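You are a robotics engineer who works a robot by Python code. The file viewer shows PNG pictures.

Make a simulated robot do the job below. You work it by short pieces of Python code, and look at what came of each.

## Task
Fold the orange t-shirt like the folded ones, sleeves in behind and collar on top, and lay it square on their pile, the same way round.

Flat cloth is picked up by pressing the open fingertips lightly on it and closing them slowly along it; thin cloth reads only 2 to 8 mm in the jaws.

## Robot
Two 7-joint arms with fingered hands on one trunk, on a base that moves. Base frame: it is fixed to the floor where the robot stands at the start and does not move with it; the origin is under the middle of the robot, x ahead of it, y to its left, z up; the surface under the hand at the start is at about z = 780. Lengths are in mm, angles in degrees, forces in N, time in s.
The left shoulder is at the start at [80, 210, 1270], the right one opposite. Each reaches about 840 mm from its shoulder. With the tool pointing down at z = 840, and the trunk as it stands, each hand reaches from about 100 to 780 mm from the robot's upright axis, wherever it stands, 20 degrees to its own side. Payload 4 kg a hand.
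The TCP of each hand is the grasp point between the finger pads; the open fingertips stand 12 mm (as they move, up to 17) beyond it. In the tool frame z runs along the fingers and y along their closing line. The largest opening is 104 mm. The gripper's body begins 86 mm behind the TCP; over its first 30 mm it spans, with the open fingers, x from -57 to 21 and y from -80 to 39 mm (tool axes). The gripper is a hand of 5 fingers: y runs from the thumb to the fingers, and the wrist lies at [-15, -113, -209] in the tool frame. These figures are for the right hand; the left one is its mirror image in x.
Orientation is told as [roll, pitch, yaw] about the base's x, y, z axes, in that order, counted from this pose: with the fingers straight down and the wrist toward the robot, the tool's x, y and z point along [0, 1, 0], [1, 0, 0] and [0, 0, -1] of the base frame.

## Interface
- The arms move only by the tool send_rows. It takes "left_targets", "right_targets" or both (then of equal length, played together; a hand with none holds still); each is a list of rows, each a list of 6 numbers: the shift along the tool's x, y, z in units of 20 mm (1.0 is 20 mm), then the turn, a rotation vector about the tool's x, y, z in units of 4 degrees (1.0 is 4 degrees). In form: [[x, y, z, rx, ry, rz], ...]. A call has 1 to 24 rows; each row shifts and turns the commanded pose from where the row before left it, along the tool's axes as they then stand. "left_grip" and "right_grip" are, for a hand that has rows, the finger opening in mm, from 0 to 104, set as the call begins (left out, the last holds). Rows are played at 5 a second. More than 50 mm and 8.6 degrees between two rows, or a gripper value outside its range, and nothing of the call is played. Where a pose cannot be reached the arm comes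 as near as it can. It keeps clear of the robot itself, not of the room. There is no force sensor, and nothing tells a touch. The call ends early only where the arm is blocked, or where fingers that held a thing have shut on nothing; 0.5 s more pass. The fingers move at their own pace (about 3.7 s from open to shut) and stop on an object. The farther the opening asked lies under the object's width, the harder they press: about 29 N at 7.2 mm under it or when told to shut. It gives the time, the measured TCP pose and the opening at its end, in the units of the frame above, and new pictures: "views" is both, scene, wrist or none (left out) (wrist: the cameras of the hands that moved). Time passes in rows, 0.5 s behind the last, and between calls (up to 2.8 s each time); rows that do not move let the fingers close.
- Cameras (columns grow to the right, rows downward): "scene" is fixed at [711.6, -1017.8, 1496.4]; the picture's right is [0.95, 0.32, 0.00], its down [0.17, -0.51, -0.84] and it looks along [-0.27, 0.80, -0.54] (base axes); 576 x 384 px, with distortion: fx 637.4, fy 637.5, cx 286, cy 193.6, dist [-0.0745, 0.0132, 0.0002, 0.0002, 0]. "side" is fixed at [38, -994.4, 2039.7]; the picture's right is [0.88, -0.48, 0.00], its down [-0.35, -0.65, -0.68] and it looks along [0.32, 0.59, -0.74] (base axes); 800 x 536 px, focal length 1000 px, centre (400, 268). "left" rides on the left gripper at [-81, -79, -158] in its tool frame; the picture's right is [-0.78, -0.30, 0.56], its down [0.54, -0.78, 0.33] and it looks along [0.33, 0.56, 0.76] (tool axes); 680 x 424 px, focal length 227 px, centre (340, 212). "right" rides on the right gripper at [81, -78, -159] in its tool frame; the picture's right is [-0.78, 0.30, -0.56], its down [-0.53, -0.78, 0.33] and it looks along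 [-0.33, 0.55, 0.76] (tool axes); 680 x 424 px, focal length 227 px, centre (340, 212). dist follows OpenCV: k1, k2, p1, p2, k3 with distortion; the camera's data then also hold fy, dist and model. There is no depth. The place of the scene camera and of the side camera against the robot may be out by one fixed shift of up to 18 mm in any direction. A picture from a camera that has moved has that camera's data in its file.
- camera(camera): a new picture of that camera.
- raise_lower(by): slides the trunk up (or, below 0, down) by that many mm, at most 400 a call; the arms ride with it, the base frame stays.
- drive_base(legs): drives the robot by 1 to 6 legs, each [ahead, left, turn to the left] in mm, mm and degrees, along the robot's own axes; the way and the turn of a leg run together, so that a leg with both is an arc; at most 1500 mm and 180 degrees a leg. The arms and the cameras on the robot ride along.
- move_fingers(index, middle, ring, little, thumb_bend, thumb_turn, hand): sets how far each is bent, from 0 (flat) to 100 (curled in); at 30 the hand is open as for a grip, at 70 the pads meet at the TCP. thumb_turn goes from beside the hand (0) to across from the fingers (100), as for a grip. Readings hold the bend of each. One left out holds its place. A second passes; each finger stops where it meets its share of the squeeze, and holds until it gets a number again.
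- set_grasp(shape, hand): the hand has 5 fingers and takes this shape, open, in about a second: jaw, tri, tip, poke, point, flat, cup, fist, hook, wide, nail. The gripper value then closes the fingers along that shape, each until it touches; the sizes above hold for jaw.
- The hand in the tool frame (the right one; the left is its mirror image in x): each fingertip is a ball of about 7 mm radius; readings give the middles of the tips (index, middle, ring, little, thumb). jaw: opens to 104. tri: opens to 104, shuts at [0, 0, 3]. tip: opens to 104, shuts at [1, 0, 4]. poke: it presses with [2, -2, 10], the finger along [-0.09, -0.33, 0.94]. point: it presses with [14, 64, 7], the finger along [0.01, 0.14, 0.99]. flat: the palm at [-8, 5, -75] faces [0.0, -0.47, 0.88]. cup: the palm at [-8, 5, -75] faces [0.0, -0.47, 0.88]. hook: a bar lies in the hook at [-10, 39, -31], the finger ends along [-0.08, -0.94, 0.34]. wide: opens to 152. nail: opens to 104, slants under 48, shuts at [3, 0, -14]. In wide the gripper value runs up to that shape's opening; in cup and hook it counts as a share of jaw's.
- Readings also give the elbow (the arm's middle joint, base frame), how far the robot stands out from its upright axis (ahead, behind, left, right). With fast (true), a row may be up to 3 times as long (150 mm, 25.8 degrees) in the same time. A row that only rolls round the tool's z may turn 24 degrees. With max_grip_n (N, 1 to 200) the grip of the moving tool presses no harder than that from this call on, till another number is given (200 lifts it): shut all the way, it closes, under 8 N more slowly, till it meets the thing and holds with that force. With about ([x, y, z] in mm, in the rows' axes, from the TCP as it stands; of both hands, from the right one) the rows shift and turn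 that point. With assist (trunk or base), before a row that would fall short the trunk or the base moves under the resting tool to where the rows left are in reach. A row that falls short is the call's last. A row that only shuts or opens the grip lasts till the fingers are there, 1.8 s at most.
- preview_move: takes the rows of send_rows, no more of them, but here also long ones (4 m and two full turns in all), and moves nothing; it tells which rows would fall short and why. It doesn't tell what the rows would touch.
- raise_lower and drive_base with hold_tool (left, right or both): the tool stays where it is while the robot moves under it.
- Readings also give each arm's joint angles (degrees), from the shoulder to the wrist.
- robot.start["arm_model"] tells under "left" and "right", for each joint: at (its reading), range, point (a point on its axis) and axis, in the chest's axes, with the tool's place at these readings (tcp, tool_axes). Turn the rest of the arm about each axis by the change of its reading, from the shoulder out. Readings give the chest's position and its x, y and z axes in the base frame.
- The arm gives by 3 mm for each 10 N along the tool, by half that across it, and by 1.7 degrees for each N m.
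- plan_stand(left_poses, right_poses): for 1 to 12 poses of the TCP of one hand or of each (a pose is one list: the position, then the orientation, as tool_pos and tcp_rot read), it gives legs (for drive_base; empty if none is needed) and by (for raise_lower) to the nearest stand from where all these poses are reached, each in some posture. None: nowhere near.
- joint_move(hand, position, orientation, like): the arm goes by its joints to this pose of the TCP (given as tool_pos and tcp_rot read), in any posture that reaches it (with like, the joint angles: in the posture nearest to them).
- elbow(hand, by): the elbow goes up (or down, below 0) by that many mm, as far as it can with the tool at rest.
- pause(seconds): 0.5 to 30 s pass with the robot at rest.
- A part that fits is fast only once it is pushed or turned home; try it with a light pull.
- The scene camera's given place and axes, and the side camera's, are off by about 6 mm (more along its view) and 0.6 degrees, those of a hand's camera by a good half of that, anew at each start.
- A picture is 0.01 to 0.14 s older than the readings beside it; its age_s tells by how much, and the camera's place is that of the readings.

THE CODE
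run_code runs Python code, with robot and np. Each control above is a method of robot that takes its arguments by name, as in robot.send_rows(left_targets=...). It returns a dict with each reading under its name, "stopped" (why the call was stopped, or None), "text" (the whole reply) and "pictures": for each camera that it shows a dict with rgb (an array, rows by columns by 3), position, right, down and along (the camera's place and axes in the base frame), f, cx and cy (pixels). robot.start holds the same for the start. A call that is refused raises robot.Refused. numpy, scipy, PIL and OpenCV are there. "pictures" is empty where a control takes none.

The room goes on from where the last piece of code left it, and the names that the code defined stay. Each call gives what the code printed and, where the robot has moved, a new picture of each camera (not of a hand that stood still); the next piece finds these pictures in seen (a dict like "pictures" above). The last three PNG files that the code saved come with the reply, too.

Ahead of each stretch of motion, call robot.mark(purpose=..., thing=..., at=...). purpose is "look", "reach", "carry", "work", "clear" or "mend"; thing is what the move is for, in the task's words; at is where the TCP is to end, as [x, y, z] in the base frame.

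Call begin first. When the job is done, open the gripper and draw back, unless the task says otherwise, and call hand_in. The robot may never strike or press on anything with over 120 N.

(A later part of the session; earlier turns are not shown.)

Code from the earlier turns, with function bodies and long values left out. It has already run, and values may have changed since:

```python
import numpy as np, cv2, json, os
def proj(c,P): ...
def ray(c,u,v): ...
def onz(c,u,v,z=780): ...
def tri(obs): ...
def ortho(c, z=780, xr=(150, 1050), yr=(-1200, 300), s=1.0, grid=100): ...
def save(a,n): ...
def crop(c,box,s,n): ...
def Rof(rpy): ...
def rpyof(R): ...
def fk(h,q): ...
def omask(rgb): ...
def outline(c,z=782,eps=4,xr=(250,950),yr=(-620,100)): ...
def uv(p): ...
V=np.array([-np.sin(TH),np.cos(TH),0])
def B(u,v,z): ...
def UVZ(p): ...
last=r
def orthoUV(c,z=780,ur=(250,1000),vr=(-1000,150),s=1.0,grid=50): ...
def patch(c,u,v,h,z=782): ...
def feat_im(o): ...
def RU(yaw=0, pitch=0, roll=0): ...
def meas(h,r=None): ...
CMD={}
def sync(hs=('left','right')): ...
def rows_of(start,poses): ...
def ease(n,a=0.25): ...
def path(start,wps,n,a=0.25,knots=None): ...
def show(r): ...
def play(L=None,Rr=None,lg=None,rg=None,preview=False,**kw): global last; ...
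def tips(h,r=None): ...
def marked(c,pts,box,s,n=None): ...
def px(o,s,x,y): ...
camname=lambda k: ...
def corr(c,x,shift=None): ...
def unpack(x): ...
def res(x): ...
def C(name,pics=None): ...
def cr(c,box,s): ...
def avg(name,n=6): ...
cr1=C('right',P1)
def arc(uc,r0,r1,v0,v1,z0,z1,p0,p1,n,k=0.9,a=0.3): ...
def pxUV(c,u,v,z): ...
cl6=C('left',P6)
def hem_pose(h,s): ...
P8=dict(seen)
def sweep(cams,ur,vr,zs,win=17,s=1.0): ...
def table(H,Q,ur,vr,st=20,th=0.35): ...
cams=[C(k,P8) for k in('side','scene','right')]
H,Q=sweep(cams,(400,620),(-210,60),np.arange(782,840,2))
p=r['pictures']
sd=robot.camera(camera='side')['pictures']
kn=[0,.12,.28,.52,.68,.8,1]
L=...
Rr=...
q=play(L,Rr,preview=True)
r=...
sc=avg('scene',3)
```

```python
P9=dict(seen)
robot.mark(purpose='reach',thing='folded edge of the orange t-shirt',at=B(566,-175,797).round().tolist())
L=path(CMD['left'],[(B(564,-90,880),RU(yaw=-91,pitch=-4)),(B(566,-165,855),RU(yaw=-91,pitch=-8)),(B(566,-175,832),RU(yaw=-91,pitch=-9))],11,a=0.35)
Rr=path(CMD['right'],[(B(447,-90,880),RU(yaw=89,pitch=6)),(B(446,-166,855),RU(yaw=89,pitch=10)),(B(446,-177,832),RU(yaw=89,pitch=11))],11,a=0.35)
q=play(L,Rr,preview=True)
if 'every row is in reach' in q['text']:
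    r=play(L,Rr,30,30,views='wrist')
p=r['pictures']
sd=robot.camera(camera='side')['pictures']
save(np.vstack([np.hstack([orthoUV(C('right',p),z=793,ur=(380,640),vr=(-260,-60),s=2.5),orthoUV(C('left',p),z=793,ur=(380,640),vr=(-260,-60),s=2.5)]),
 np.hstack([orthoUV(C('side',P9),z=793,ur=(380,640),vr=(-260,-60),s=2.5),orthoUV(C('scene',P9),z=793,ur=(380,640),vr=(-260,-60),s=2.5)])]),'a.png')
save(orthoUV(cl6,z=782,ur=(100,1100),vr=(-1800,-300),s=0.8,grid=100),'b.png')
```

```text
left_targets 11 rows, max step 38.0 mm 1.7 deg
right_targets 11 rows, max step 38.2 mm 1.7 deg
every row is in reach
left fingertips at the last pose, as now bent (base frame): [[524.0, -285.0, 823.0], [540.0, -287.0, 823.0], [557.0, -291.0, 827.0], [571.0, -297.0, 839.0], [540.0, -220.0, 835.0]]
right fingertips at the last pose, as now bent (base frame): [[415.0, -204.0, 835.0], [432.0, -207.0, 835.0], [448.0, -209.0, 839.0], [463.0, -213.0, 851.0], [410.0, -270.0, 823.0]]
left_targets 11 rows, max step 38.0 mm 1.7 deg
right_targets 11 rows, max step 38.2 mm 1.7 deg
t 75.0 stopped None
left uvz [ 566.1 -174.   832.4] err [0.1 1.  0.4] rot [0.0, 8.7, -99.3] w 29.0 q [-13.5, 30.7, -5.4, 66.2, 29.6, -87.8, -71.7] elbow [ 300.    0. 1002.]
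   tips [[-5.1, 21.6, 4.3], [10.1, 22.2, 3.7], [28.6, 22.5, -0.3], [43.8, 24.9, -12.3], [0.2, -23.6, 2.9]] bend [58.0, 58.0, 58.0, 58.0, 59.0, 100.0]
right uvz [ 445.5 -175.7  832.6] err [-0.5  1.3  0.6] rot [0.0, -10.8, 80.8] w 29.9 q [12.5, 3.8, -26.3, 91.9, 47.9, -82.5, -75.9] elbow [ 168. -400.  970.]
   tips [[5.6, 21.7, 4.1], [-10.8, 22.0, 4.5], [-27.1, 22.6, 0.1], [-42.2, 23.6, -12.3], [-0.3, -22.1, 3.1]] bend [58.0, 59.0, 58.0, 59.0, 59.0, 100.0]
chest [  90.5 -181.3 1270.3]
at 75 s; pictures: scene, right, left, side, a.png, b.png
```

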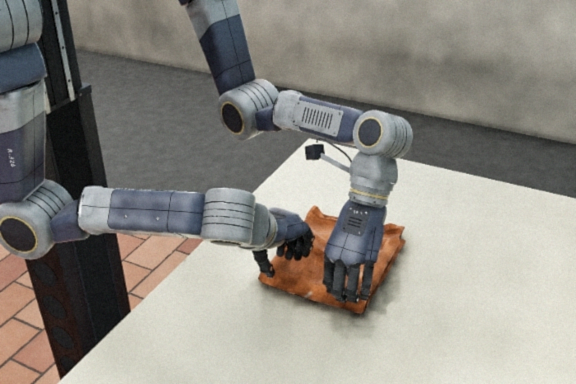

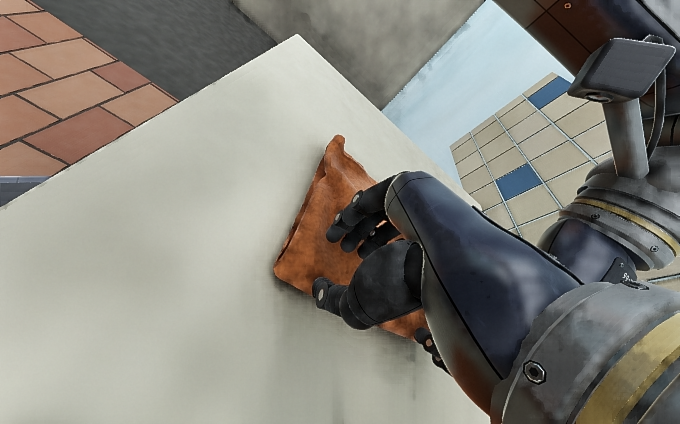

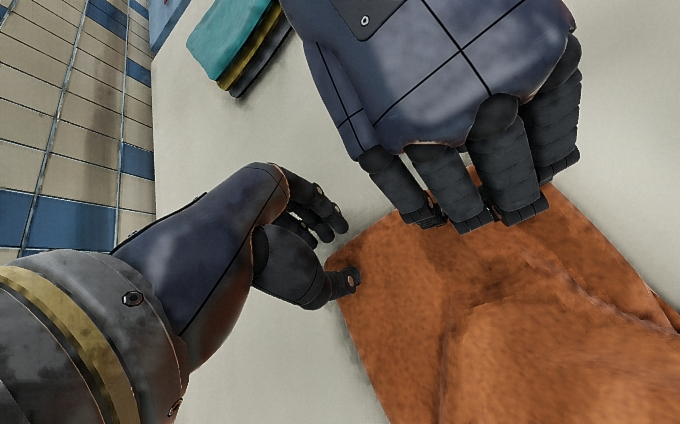

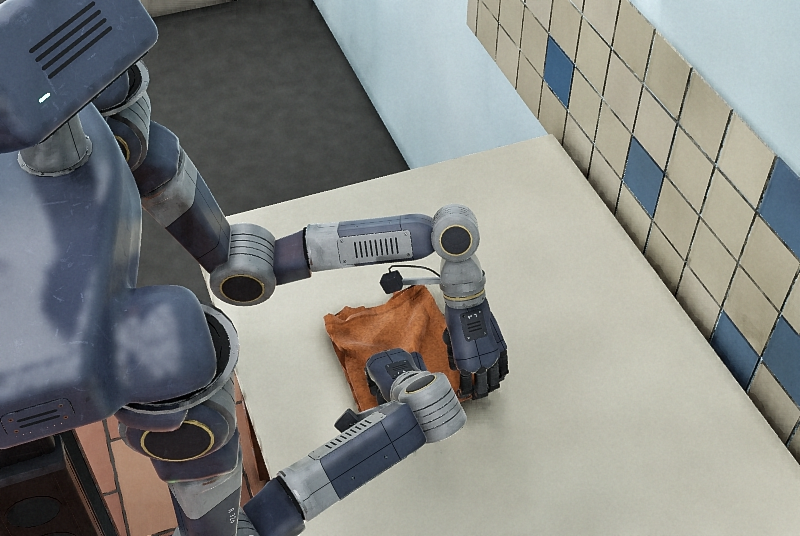

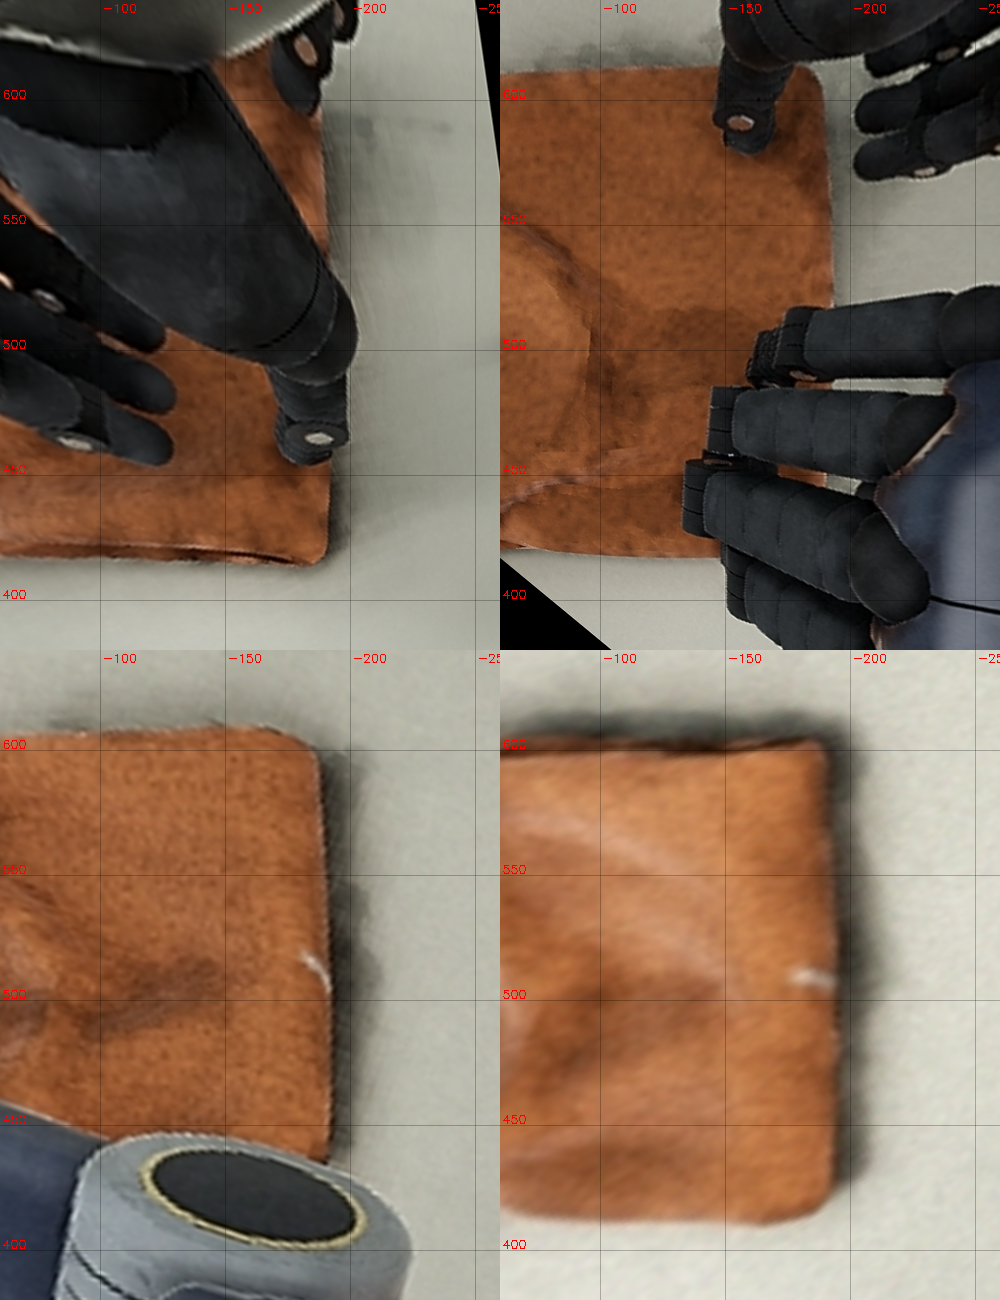

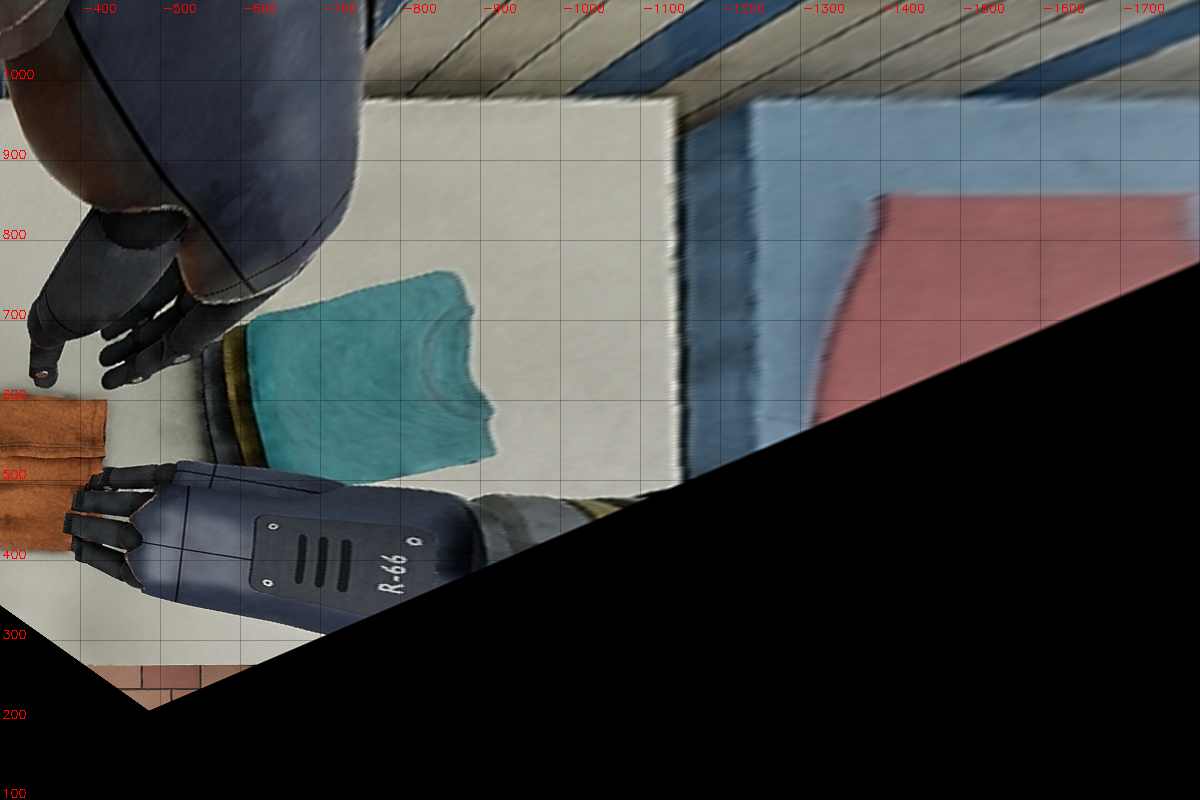

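```python
L=path(CMD['left'],[(B(566,-179,815),RU(yaw=-91,pitch=-9)),(B(566,-179,795),RU(yaw=-91,pitch=-9))],6,a=0.4)
Rr=path(CMD['right'],[(B(447,-181.5,815),RU(yaw=89,pitch=11)),(B(447,-181.5,795.5),RU(yaw=89,pitch=11))],6,a=0.4)
r=play(L,Rr,views='wrist')
p=r['pictures']
save(np.hstack([cr(p['right'],(220,150,420,350),3.5),cr(p['left'],(260,150,460,350),3.5)]),'a.png')
print([UVZ(t).round(1) for t in tips('left')],[UVZ(t).round(1) for t in tips('right')])
sc=avg('scene',3)
save(cr(sc,(250,195,420,335),5),'b.png')
```

```text
left_targets 6 rows, max step 10.0 mm 0.0 deg
right_targets 6 rows, max step 9.9 mm 0.0 deg
t 76.7 stopped None
left uvz [ 565.8 -177.7  796.4] err [-0.2  1.3  1.4] rot [0.1, 8.8, -99.3] w 29.1 q [-14.1, 30.0, -5.6, 60.2, 29.8, -81.7, -74.3] elbow [ 296.   -0. 1001.]
   tips [[-5.1, 21.6, 4.3], [10.1, 22.2, 3.7], [28.6, 22.5, -0.3], [43.8, 24.9, -12.3], [0.2, -23.6, 2.9]] bend [58.0, 58.0, 58.0, 58.0, 59.0, 100.0]
right uvz [ 446.7 -180.2  798. ] err [-0.3  1.3  2.5] rot [-0.1, -11.0, 80.8] w 30.1 q [12.9, 3.0, -25.6, 85.9, 48.6, -78.7, -81.8] elbow [ 164. -398.  970.]
   tips [[5.6, 21.7, 4.1], [-10.8, 22.0, 4.5], [-27.1, 22.6, 0.1], [-42.2, 23.6, -12.3], [-0.1, -22.2, 2.4]] bend [58.0, 59.0, 58.0, 59.0, 59.0, 100.0]
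chest [  89.8 -181.3 1270.5]
[array([ 560.3, -198.3,  788.8]), array([ 575.5, -199.2,  789.4]), array([ 594. , -200.5,  793.3]), array([ 609.1, -204.9,  804.8]), array([ 566.4, -153.9,  797.1])] [array([ 441.4, -158. ,  798.1]), array([ 457.9, -157.9,  797.8]), array([ 474.1, -158.4,  802.3]), array([ 489.2, -160.1,  814.6]), array([ 446.5, -201.5,  791.4])]
at 77 s; pictures: scene, right, left, side, a.png, b.png
```

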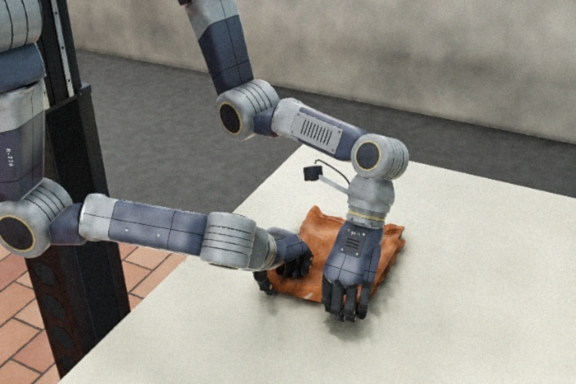

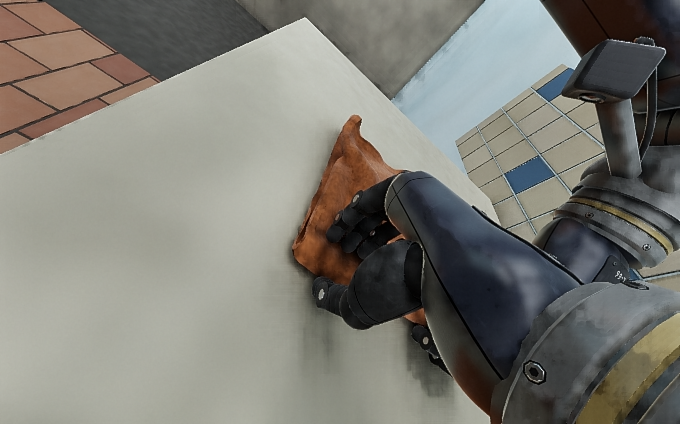

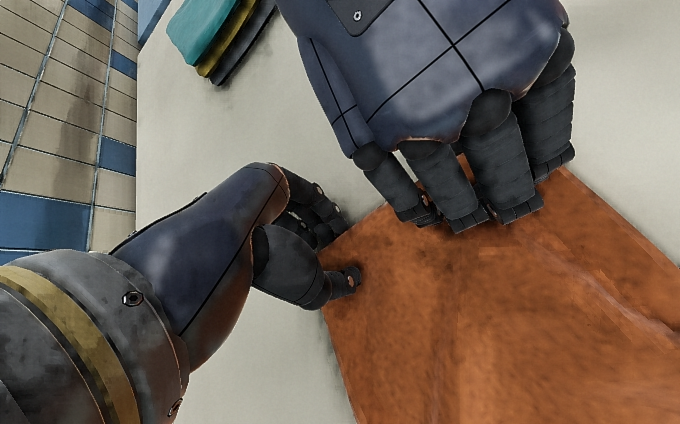

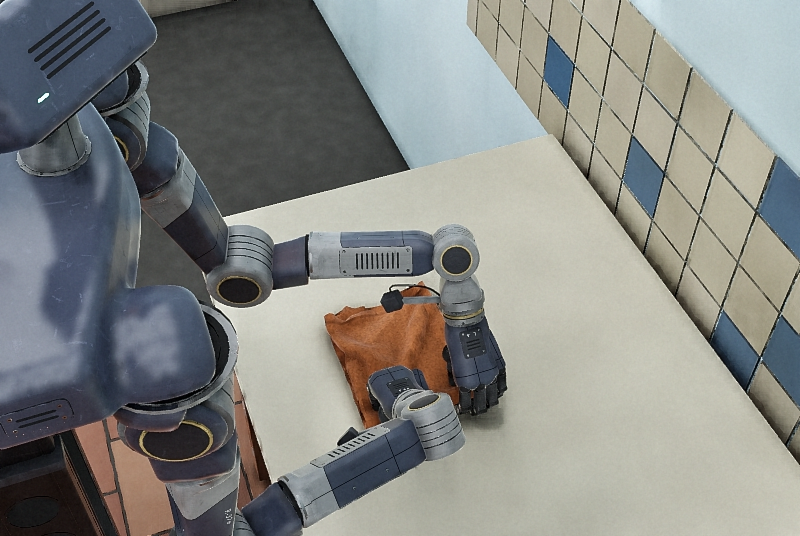

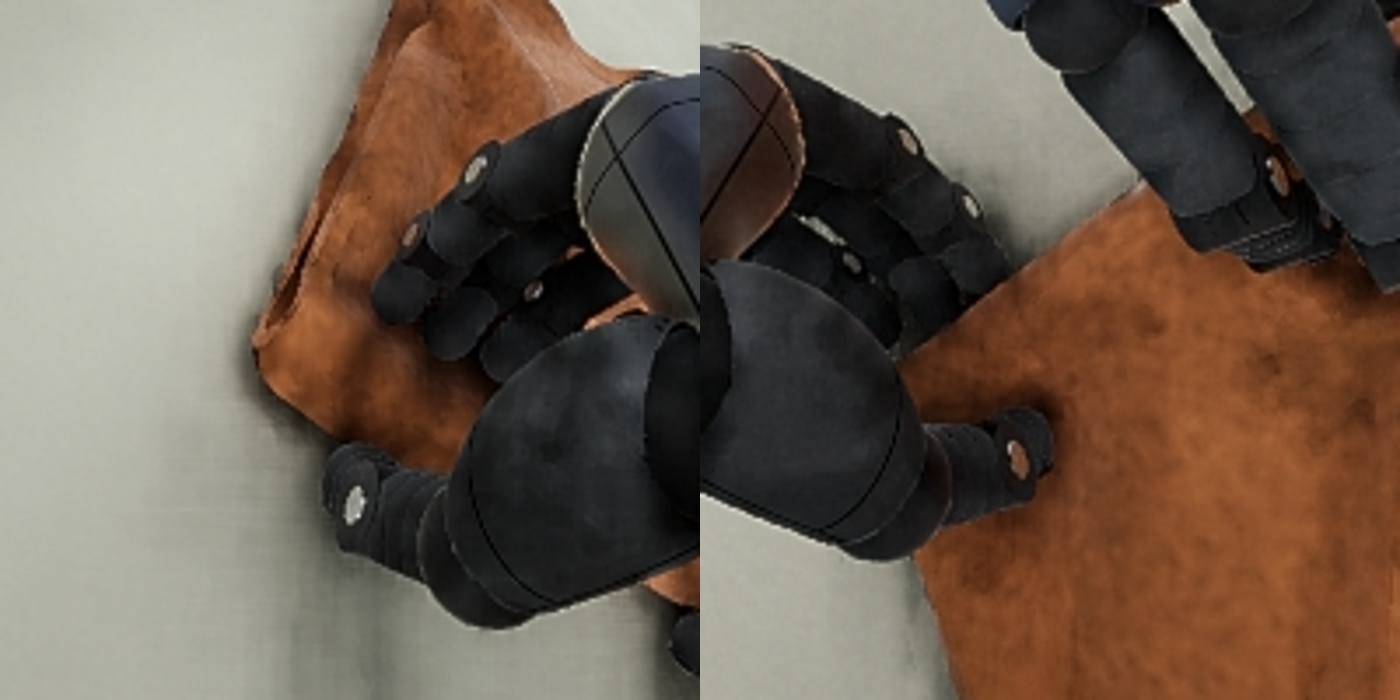

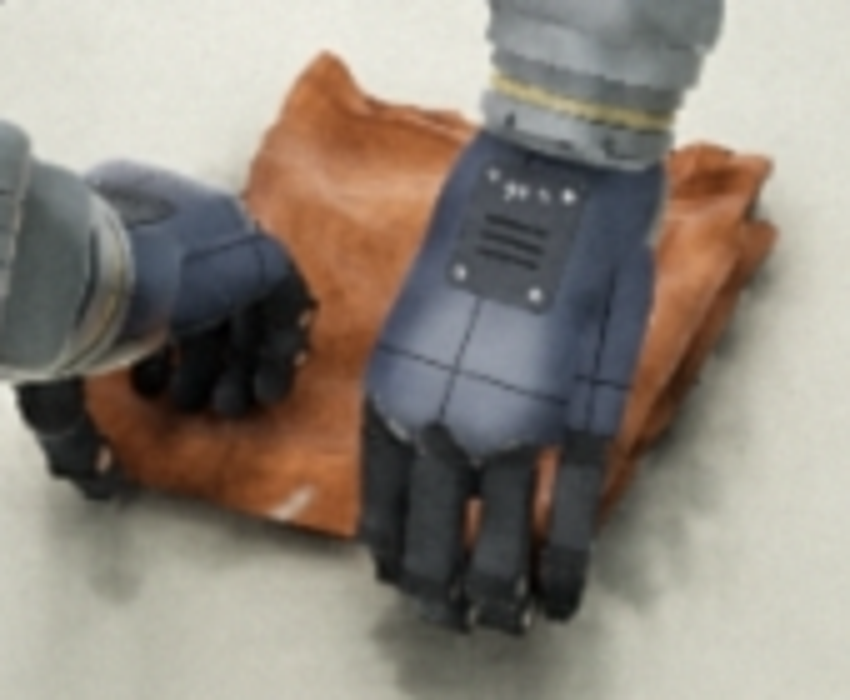

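```python
robot.mark(purpose='work',thing='folded edge of the orange t-shirt',at=B(566,-178,797).round().tolist())
r=play([CMD['left']]*7,[CMD['right']]*7,0,0,views='wrist')
p=r['pictures']
save(np.hstack([cr(p['right'],(220,150,420,350),3.5),cr(p['left'],(260,150,460,350),3.5)]),'a.png')
sc=avg('scene',3)
save(cr(sc,(250,195,420,335),5),'b.png')
```

```text
left_targets 7 rows, max step 0.0 mm 0.0 deg
right_targets 7 rows, max step 0.0 mm 0.0 deg
t 79.6 stopped None
left uvz [ 565.9 -178.6  798. ] err [-0.1  0.4  3. ] rot [0.1, 8.7, -99.3] w 0.0 q [-14.1, 30.1, -5.6, 60.3, 29.9, -81.8, -74.2] elbow [ 2.970e+02 -1.000e+00  1.001e+03]
   tips [[-7.0, 4.4, 5.2], [12.6, 3.1, 5.7], [27.9, -0.1, -0.5], [43.2, 2.7, -13.2], [-0.4, -12.6, 3.2]] bend [68.0, 71.0, 72.0, 72.0, 66.0, 100.0]
right uvz [ 447.5 -179.7  798.9] err [0.5 1.8 3.4] rot [-0.2, -11.1, 80.8] w 3.1 q [12.9, 3.2, -25.6, 85.8, 48.7, -78.6, -81.8] elbow [ 165. -399.  970.]
   tips [[6.2, 6.7, 4.5], [-10.6, 8.0, 2.5], [-28.7, 2.8, 0.9], [-42.9, 4.3, -12.3], [0.9, -5.2, 1.8]] bend [70.0, 70.0, 71.0, 71.0, 68.0, 100.0]
chest [  89.4 -181.5 1270.4]
at 81 s; pictures: scene, right, left, side, a.png, b.png
```

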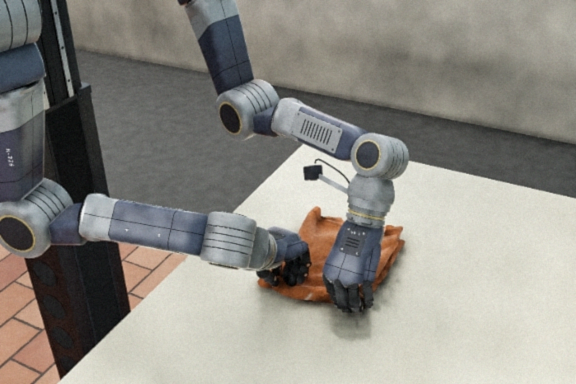

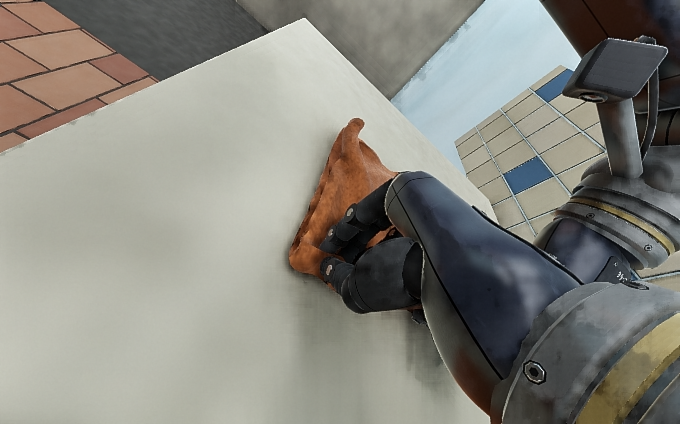

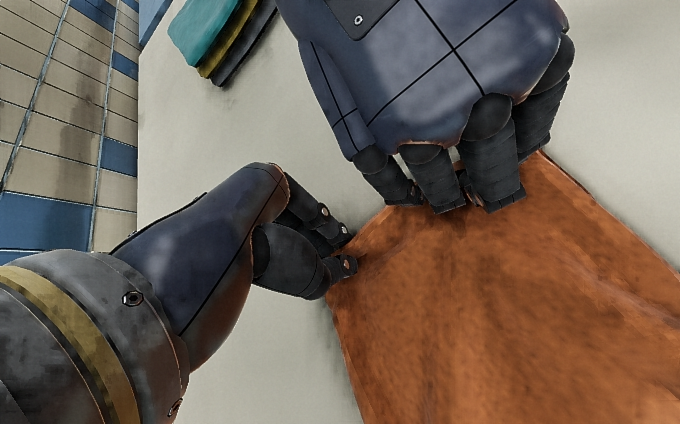

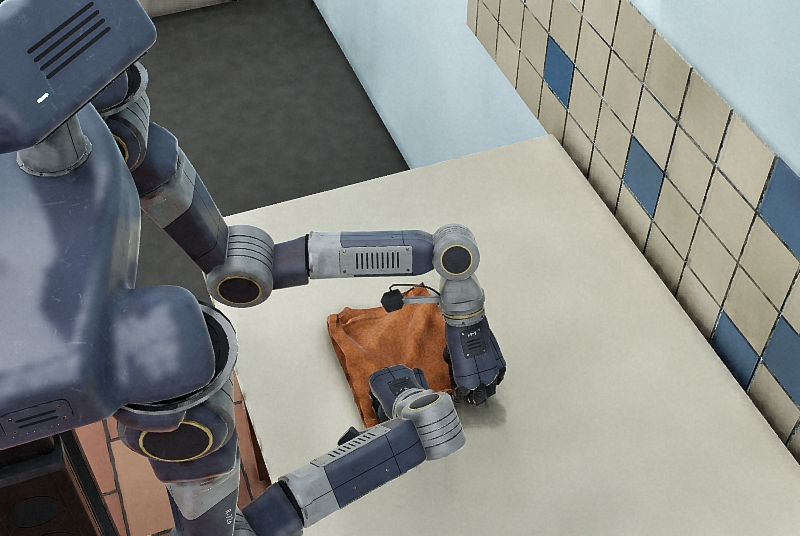

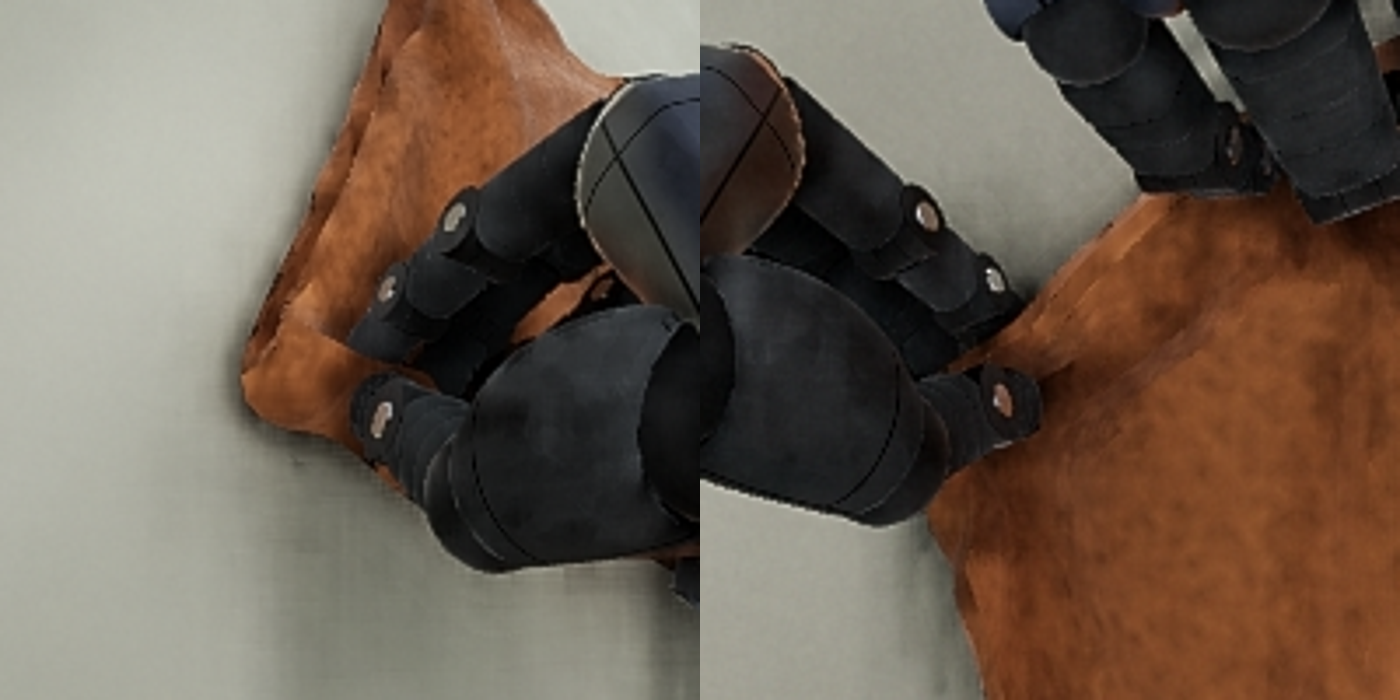

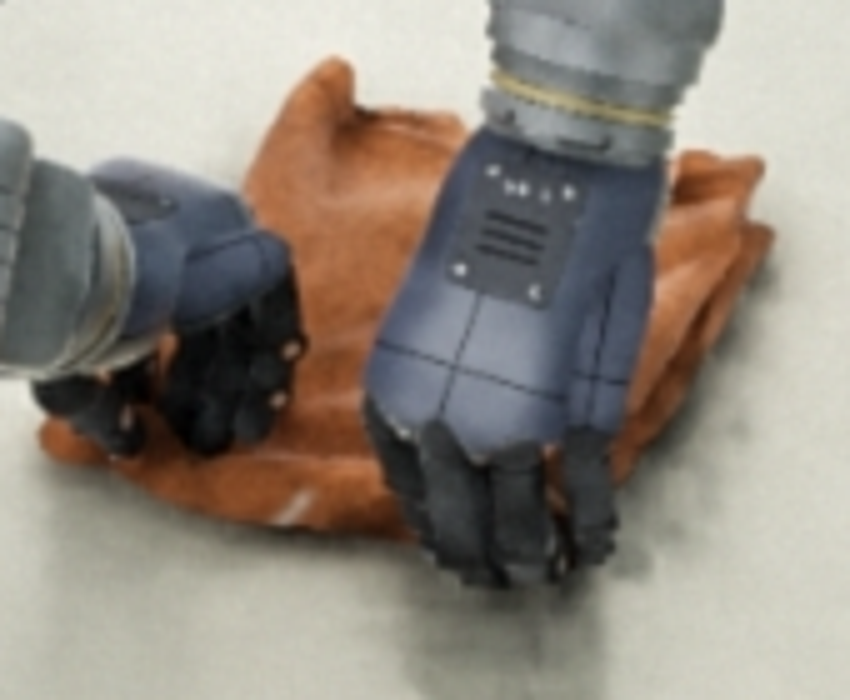

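```python
robot.mark(purpose='carry',thing='folded orange t-shirt',at=B(566,-180,1105).round().tolist())
L=path(CMD['left'],[(B(566,-172,895),RU(yaw=-91,pitch=0))],8,a=0.4)
Rr=path(CMD['right'],[(B(447,-174.5,895),RU(yaw=89,pitch=11))],8,a=0.4)
r=play(L,Rr,views='wrist')
p=r['pictures']
save(np.hstack([cr(p['right'],(220,150,420,350),3.5),cr(p['left'],(260,150,460,350),3.5)]),'a.png')
sc=avg('scene',3)
save(cr(sc,(235,185,420,335),5),'b.png')
```

```text
left_targets 8 rows, max step 20.8 mm 1.9 deg
right_targets 8 rows, max step 20.7 mm 0.0 deg
t 83.2 stopped None
left uvz [ 566.  -170.6  896.1] err [-0.   1.4  1.1] rot [0.1, 0.2, -99.4] w 0.0 q [-10.7, 31.5, -2.2, 74.6, 37.3, -95.9, -71.3] elbow [ 304.    5. 1004.]
   tips [[-6.6, 5.2, 4.7], [12.6, 3.1, 5.7], [27.9, -0.1, -0.5], [43.2, 2.7, -13.2], [-0.4, -12.6, 3.2]] bend [68.0, 70.0, 72.0, 72.0, 67.0, 100.0]
right uvz [ 446.7 -172.7  895.6] err [-0.3  1.8  0.6] rot [0.0, -10.8, 80.9] w 0.0 q [10.9, 7.7, -26.1, 100.8, 48.5, -89.6, -65.6] elbow [ 189. -404.  971.]
   tips [[6.6, 7.2, 5.5], [-12.0, 5.5, 1.4], [-27.7, 1.5, 1.0], [-43.2, 3.3, -11.8], [-0.3, -3.5, 0.6]] bend [68.0, 71.0, 71.0, 71.0, 71.0, 100.0]
chest [  90.6 -181.2 1270.3]
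at 84 s; pictures: scene, right, left, side, a.png, b.png
```

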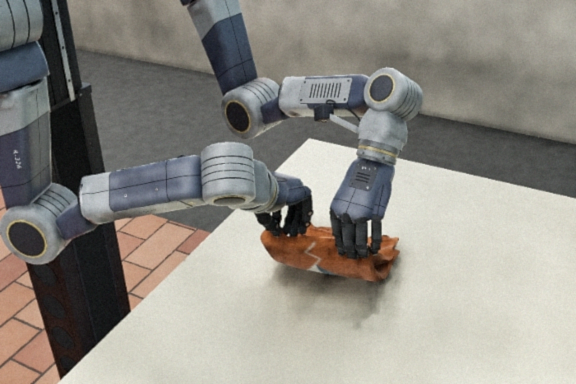

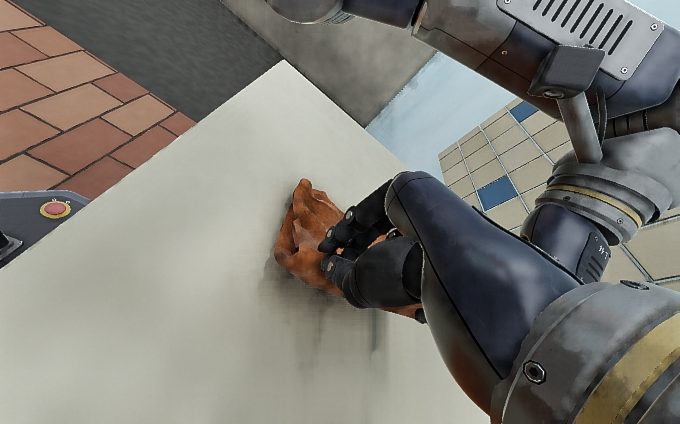

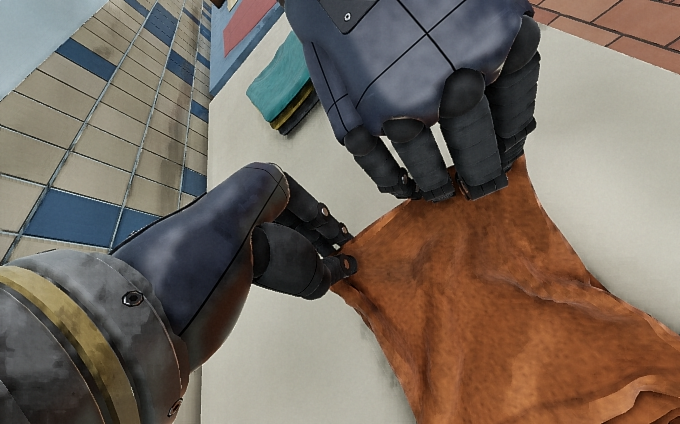

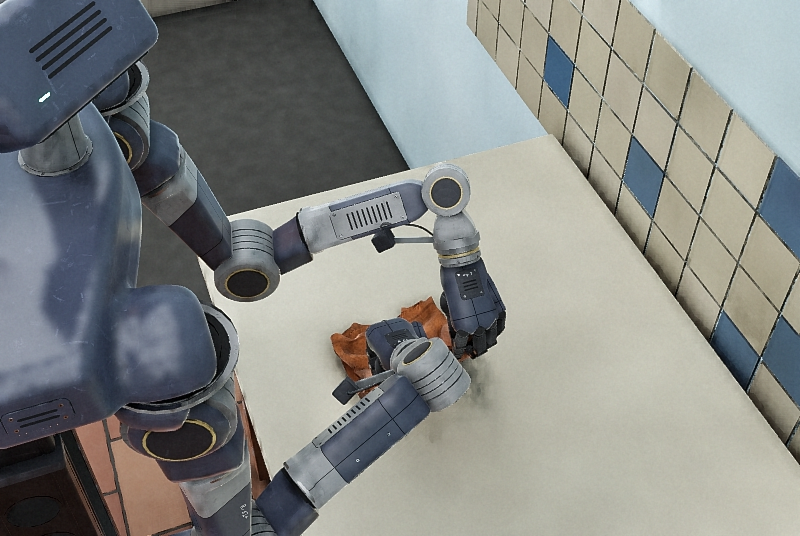

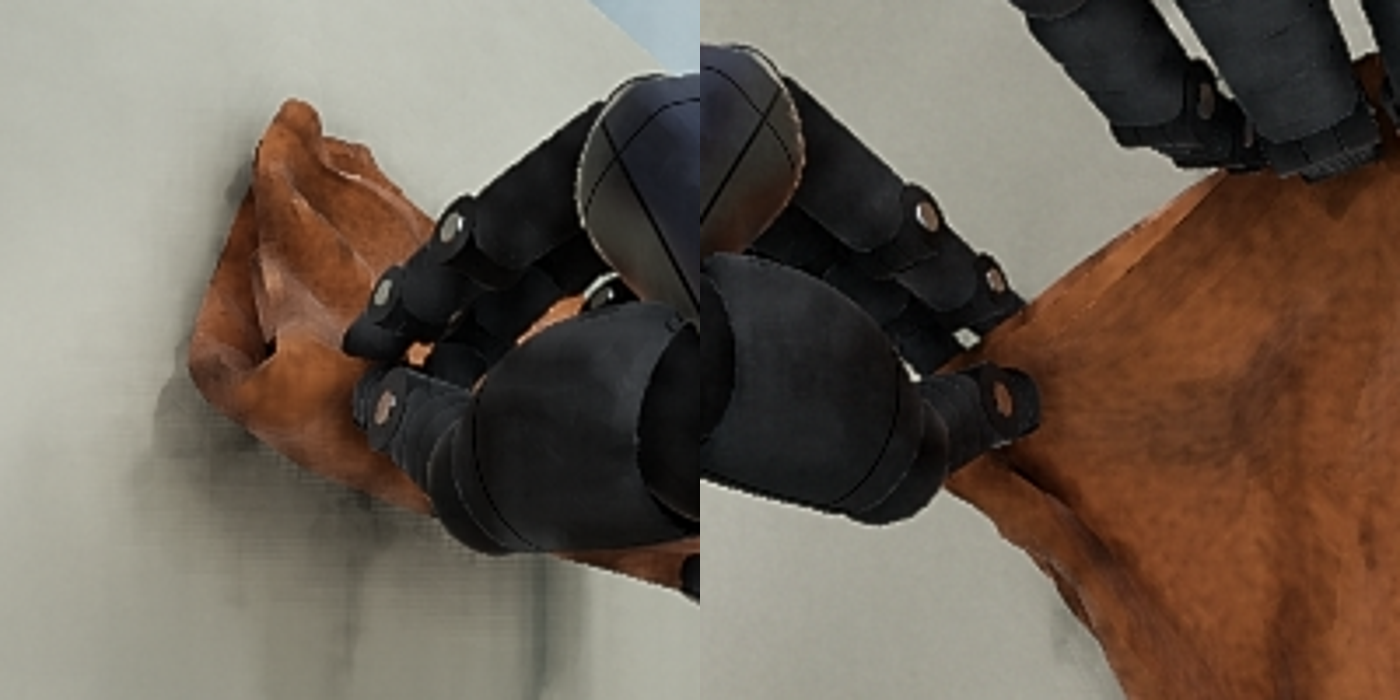

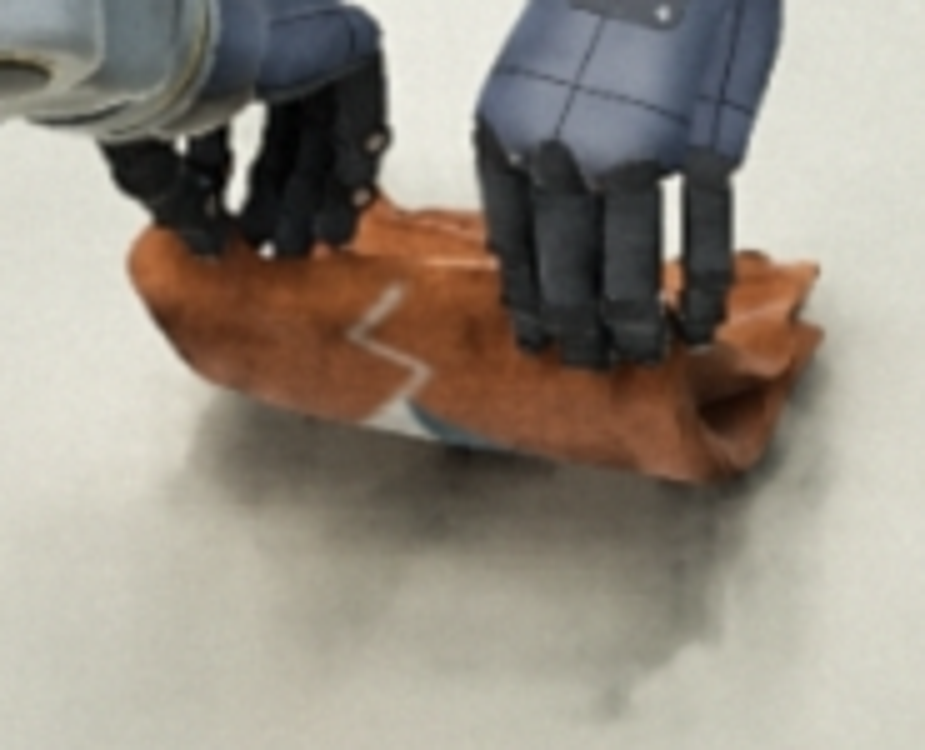

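```python
L=path(CMD['left'],[(B(570,-172,1000),RU(yaw=-91,pitch=8)),(B(580,-182,1110),RU(yaw=-91,pitch=16))],14,a=0.35)
Rr=path(CMD['right'],[(B(451,-174.5,1000),RU(yaw=89,pitch=15)),(B(461,-184.5,1110),RU(yaw=89,pitch=20))],14,a=0.35)
q=play(L,Rr,preview=True)
if 'every row is in reach' in q['text']:
    r=play(L,Rr,views='wrist')
sc=avg('scene',3)
save(cr(sc,(235,70,450,335),4),'b.png')
```

```text
left_targets 14 rows, max step 23.8 mm 1.8 deg
right_targets 14 rows, max step 23.9 mm 1.1 deg
every row is in reach
left fingertips at the last pose, as now bent (base frame): [[539.0, -268.0, 1107.0], [559.0, -269.0, 1106.0], [575.0, -267.0, 1110.0], [590.0, -268.0, 1123.0], [549.0, -251.0, 1104.0]]
right fingertips at the last pose, as now bent (base frame): [[424.0, -238.0, 1108.0], [442.0, -243.0, 1111.0], [457.0, -250.0, 1110.0], [471.0, -255.0, 1123.0], [429.0, -249.0, 1109.0]]
left_targets 14 rows, max step 23.8 mm 1.8 deg
right_targets 14 rows, max step 23.9 mm 1.1 deg
t 86.9 stopped None
left uvz [ 579.8 -181.  1110.3] err [-0.2  1.   0.3] rot [0.2, -16.0, -99.4] w 0.0 q [-1.0, 51.3, -7.8, 81.3, 63.5, -107.2, -50.4] elbow [ 389.   29. 1066.]
   tips [[-6.6, 5.2, 4.7], [12.6, 3.1, 5.7], [27.9, -0.1, -0.5], [43.2, 2.7, -13.2], [-1.0, -12.1, 2.4]] bend [67.0, 70.0, 72.0, 72.0, 67.0, 100.0]
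right uvz [ 460.8 -182.3 1110.6] err [-0.2  2.2  0.6] rot [0.1, -19.6, 80.9] w 0.0 q [10.4, 36.0, -19.6, 111.8, 72.6, -105.0, -33.6] elbow [ 326. -425. 1016.]
   tips [[6.6, 7.2, 5.5], [-12.0, 5.5, 1.4], [-27.7, 1.5, 1.0], [-43.2, 3.3, -11.8], [-0.3, -3.5, 0.6]] bend [68.0, 71.0, 71.0, 71.0, 71.0, 100.0]
chest [  91.4 -181.1 1269.3]
at 88 s; pictures: scene, right, left, side, b.png
```

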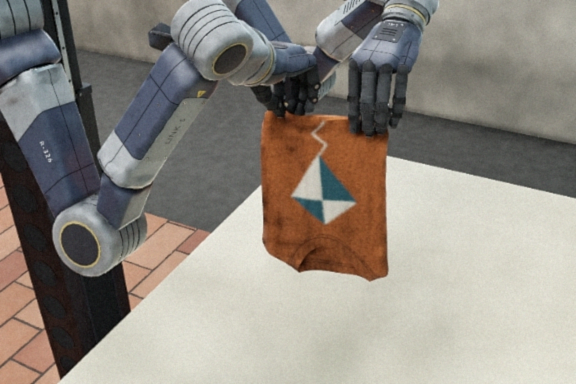

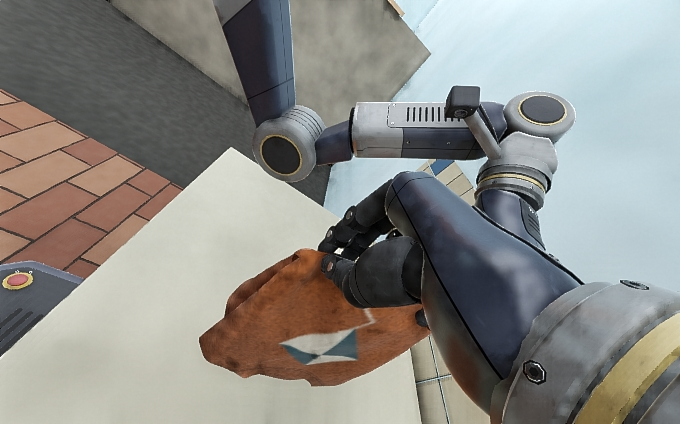

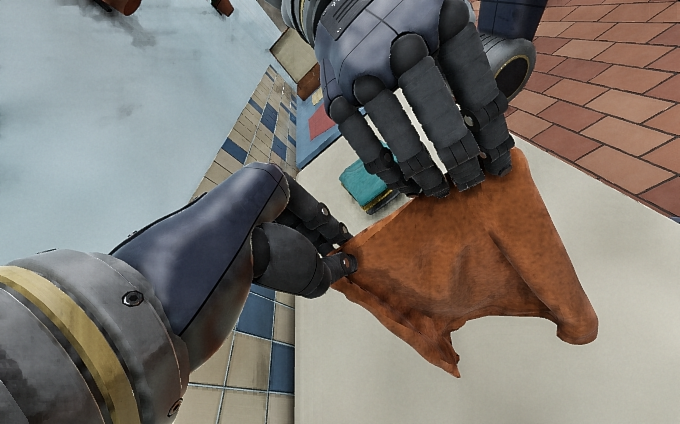

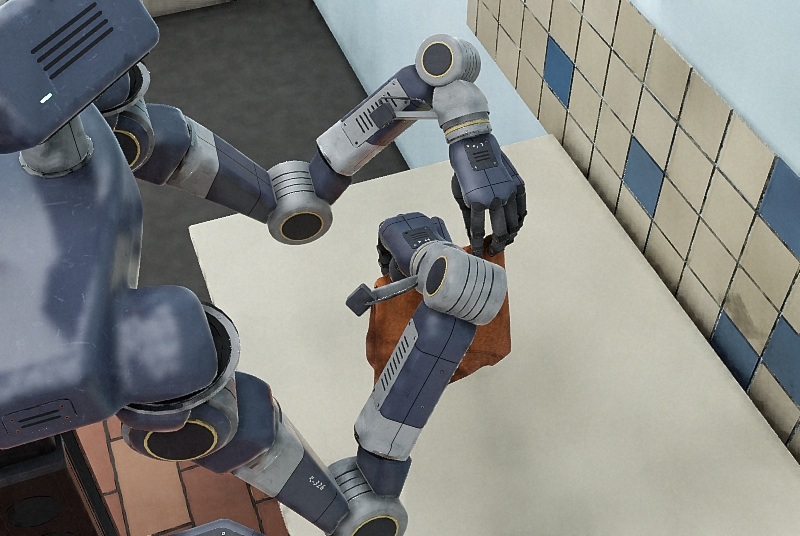

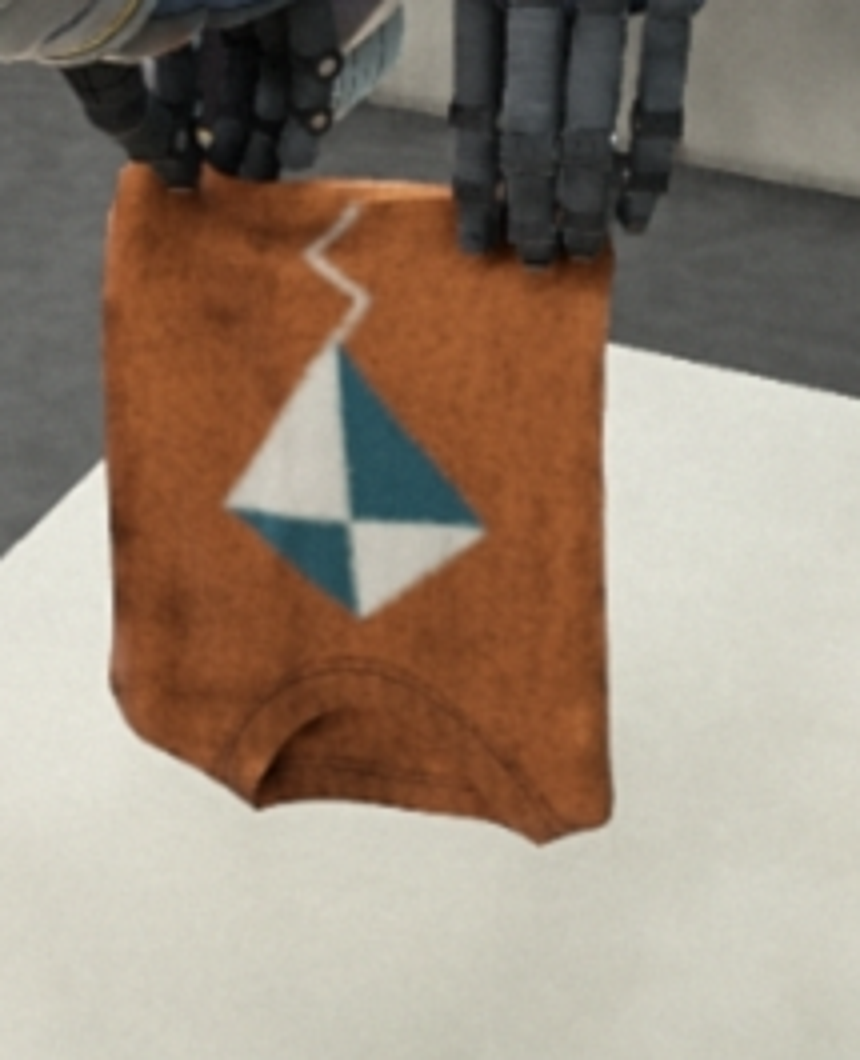

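```python
P10=dict(seen);S10=last
cs,cc,cl,crr=[C(k,P10) for k in('side','scene','left','right')]
o=(235,70)
for n,a,b in [('neck near',(258,808),(245,377)),('neck far',(540,845),(312,386)),('kite tip',(338,342),(356,329)),('kite top',(360,618),(280,344)),('kite c',(350,520),(320,355))]:
    p,e=tri([(cc,*px(o,4,*a)),(crr,*b)]);print(n,UVZ(p).round(1),e)
def onv(c,u_,v_,v0):
    d=ray(c,u_,v_);return UVZ(c['position']+d*(v0-c['position']@V)/(d@V)).round(1)
for n,a in [('top near',(120,175)),('top far',(612,255)),('mid near',(107,400)),('mid far',(604,500)),('sh near',(112,700)),('sh far',(610,822))]:
    print(n,onv(cc,*px(o,4,*a),-192))
save(cr(P10['right'],(190,230,440,400),4),'a.png')
save(cr(P10['left'],(320,130,610,390),4),'b.png')
save(np.hstack([orthoUV(c,z=832,ur=(440,740),vr=(-840,-500),s=1.9,grid=20) for c in (cr1,cl6)]),'c.png')
```

```text
neck near [ 506.6 -210.9  859.1] [1.4, 1.4]
neck far [ 613.6 -197.5  867.5] [2.6, 2.6]
kite tip [ 530.2 -199.6 1062.5] [0.8, 0.8]
kite top [ 523.5 -175.3  924.7] [8.2, 8.2]
kite c [ 537.6 -204.4  994.4] [1.4, 1.4]
top near [ 442.3 -192.  1104.9]
top far [ 623.2 -192.  1113.8]
mid near [ 433.5 -192.  1011.6]
mid far [ 627.2 -192.  1022. ]
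sh near [ 430.5 -192.   872.1]
sh far [ 639.8 -192.   886.1]
at 88 s; pictures: a.png, b.png, c.png
```

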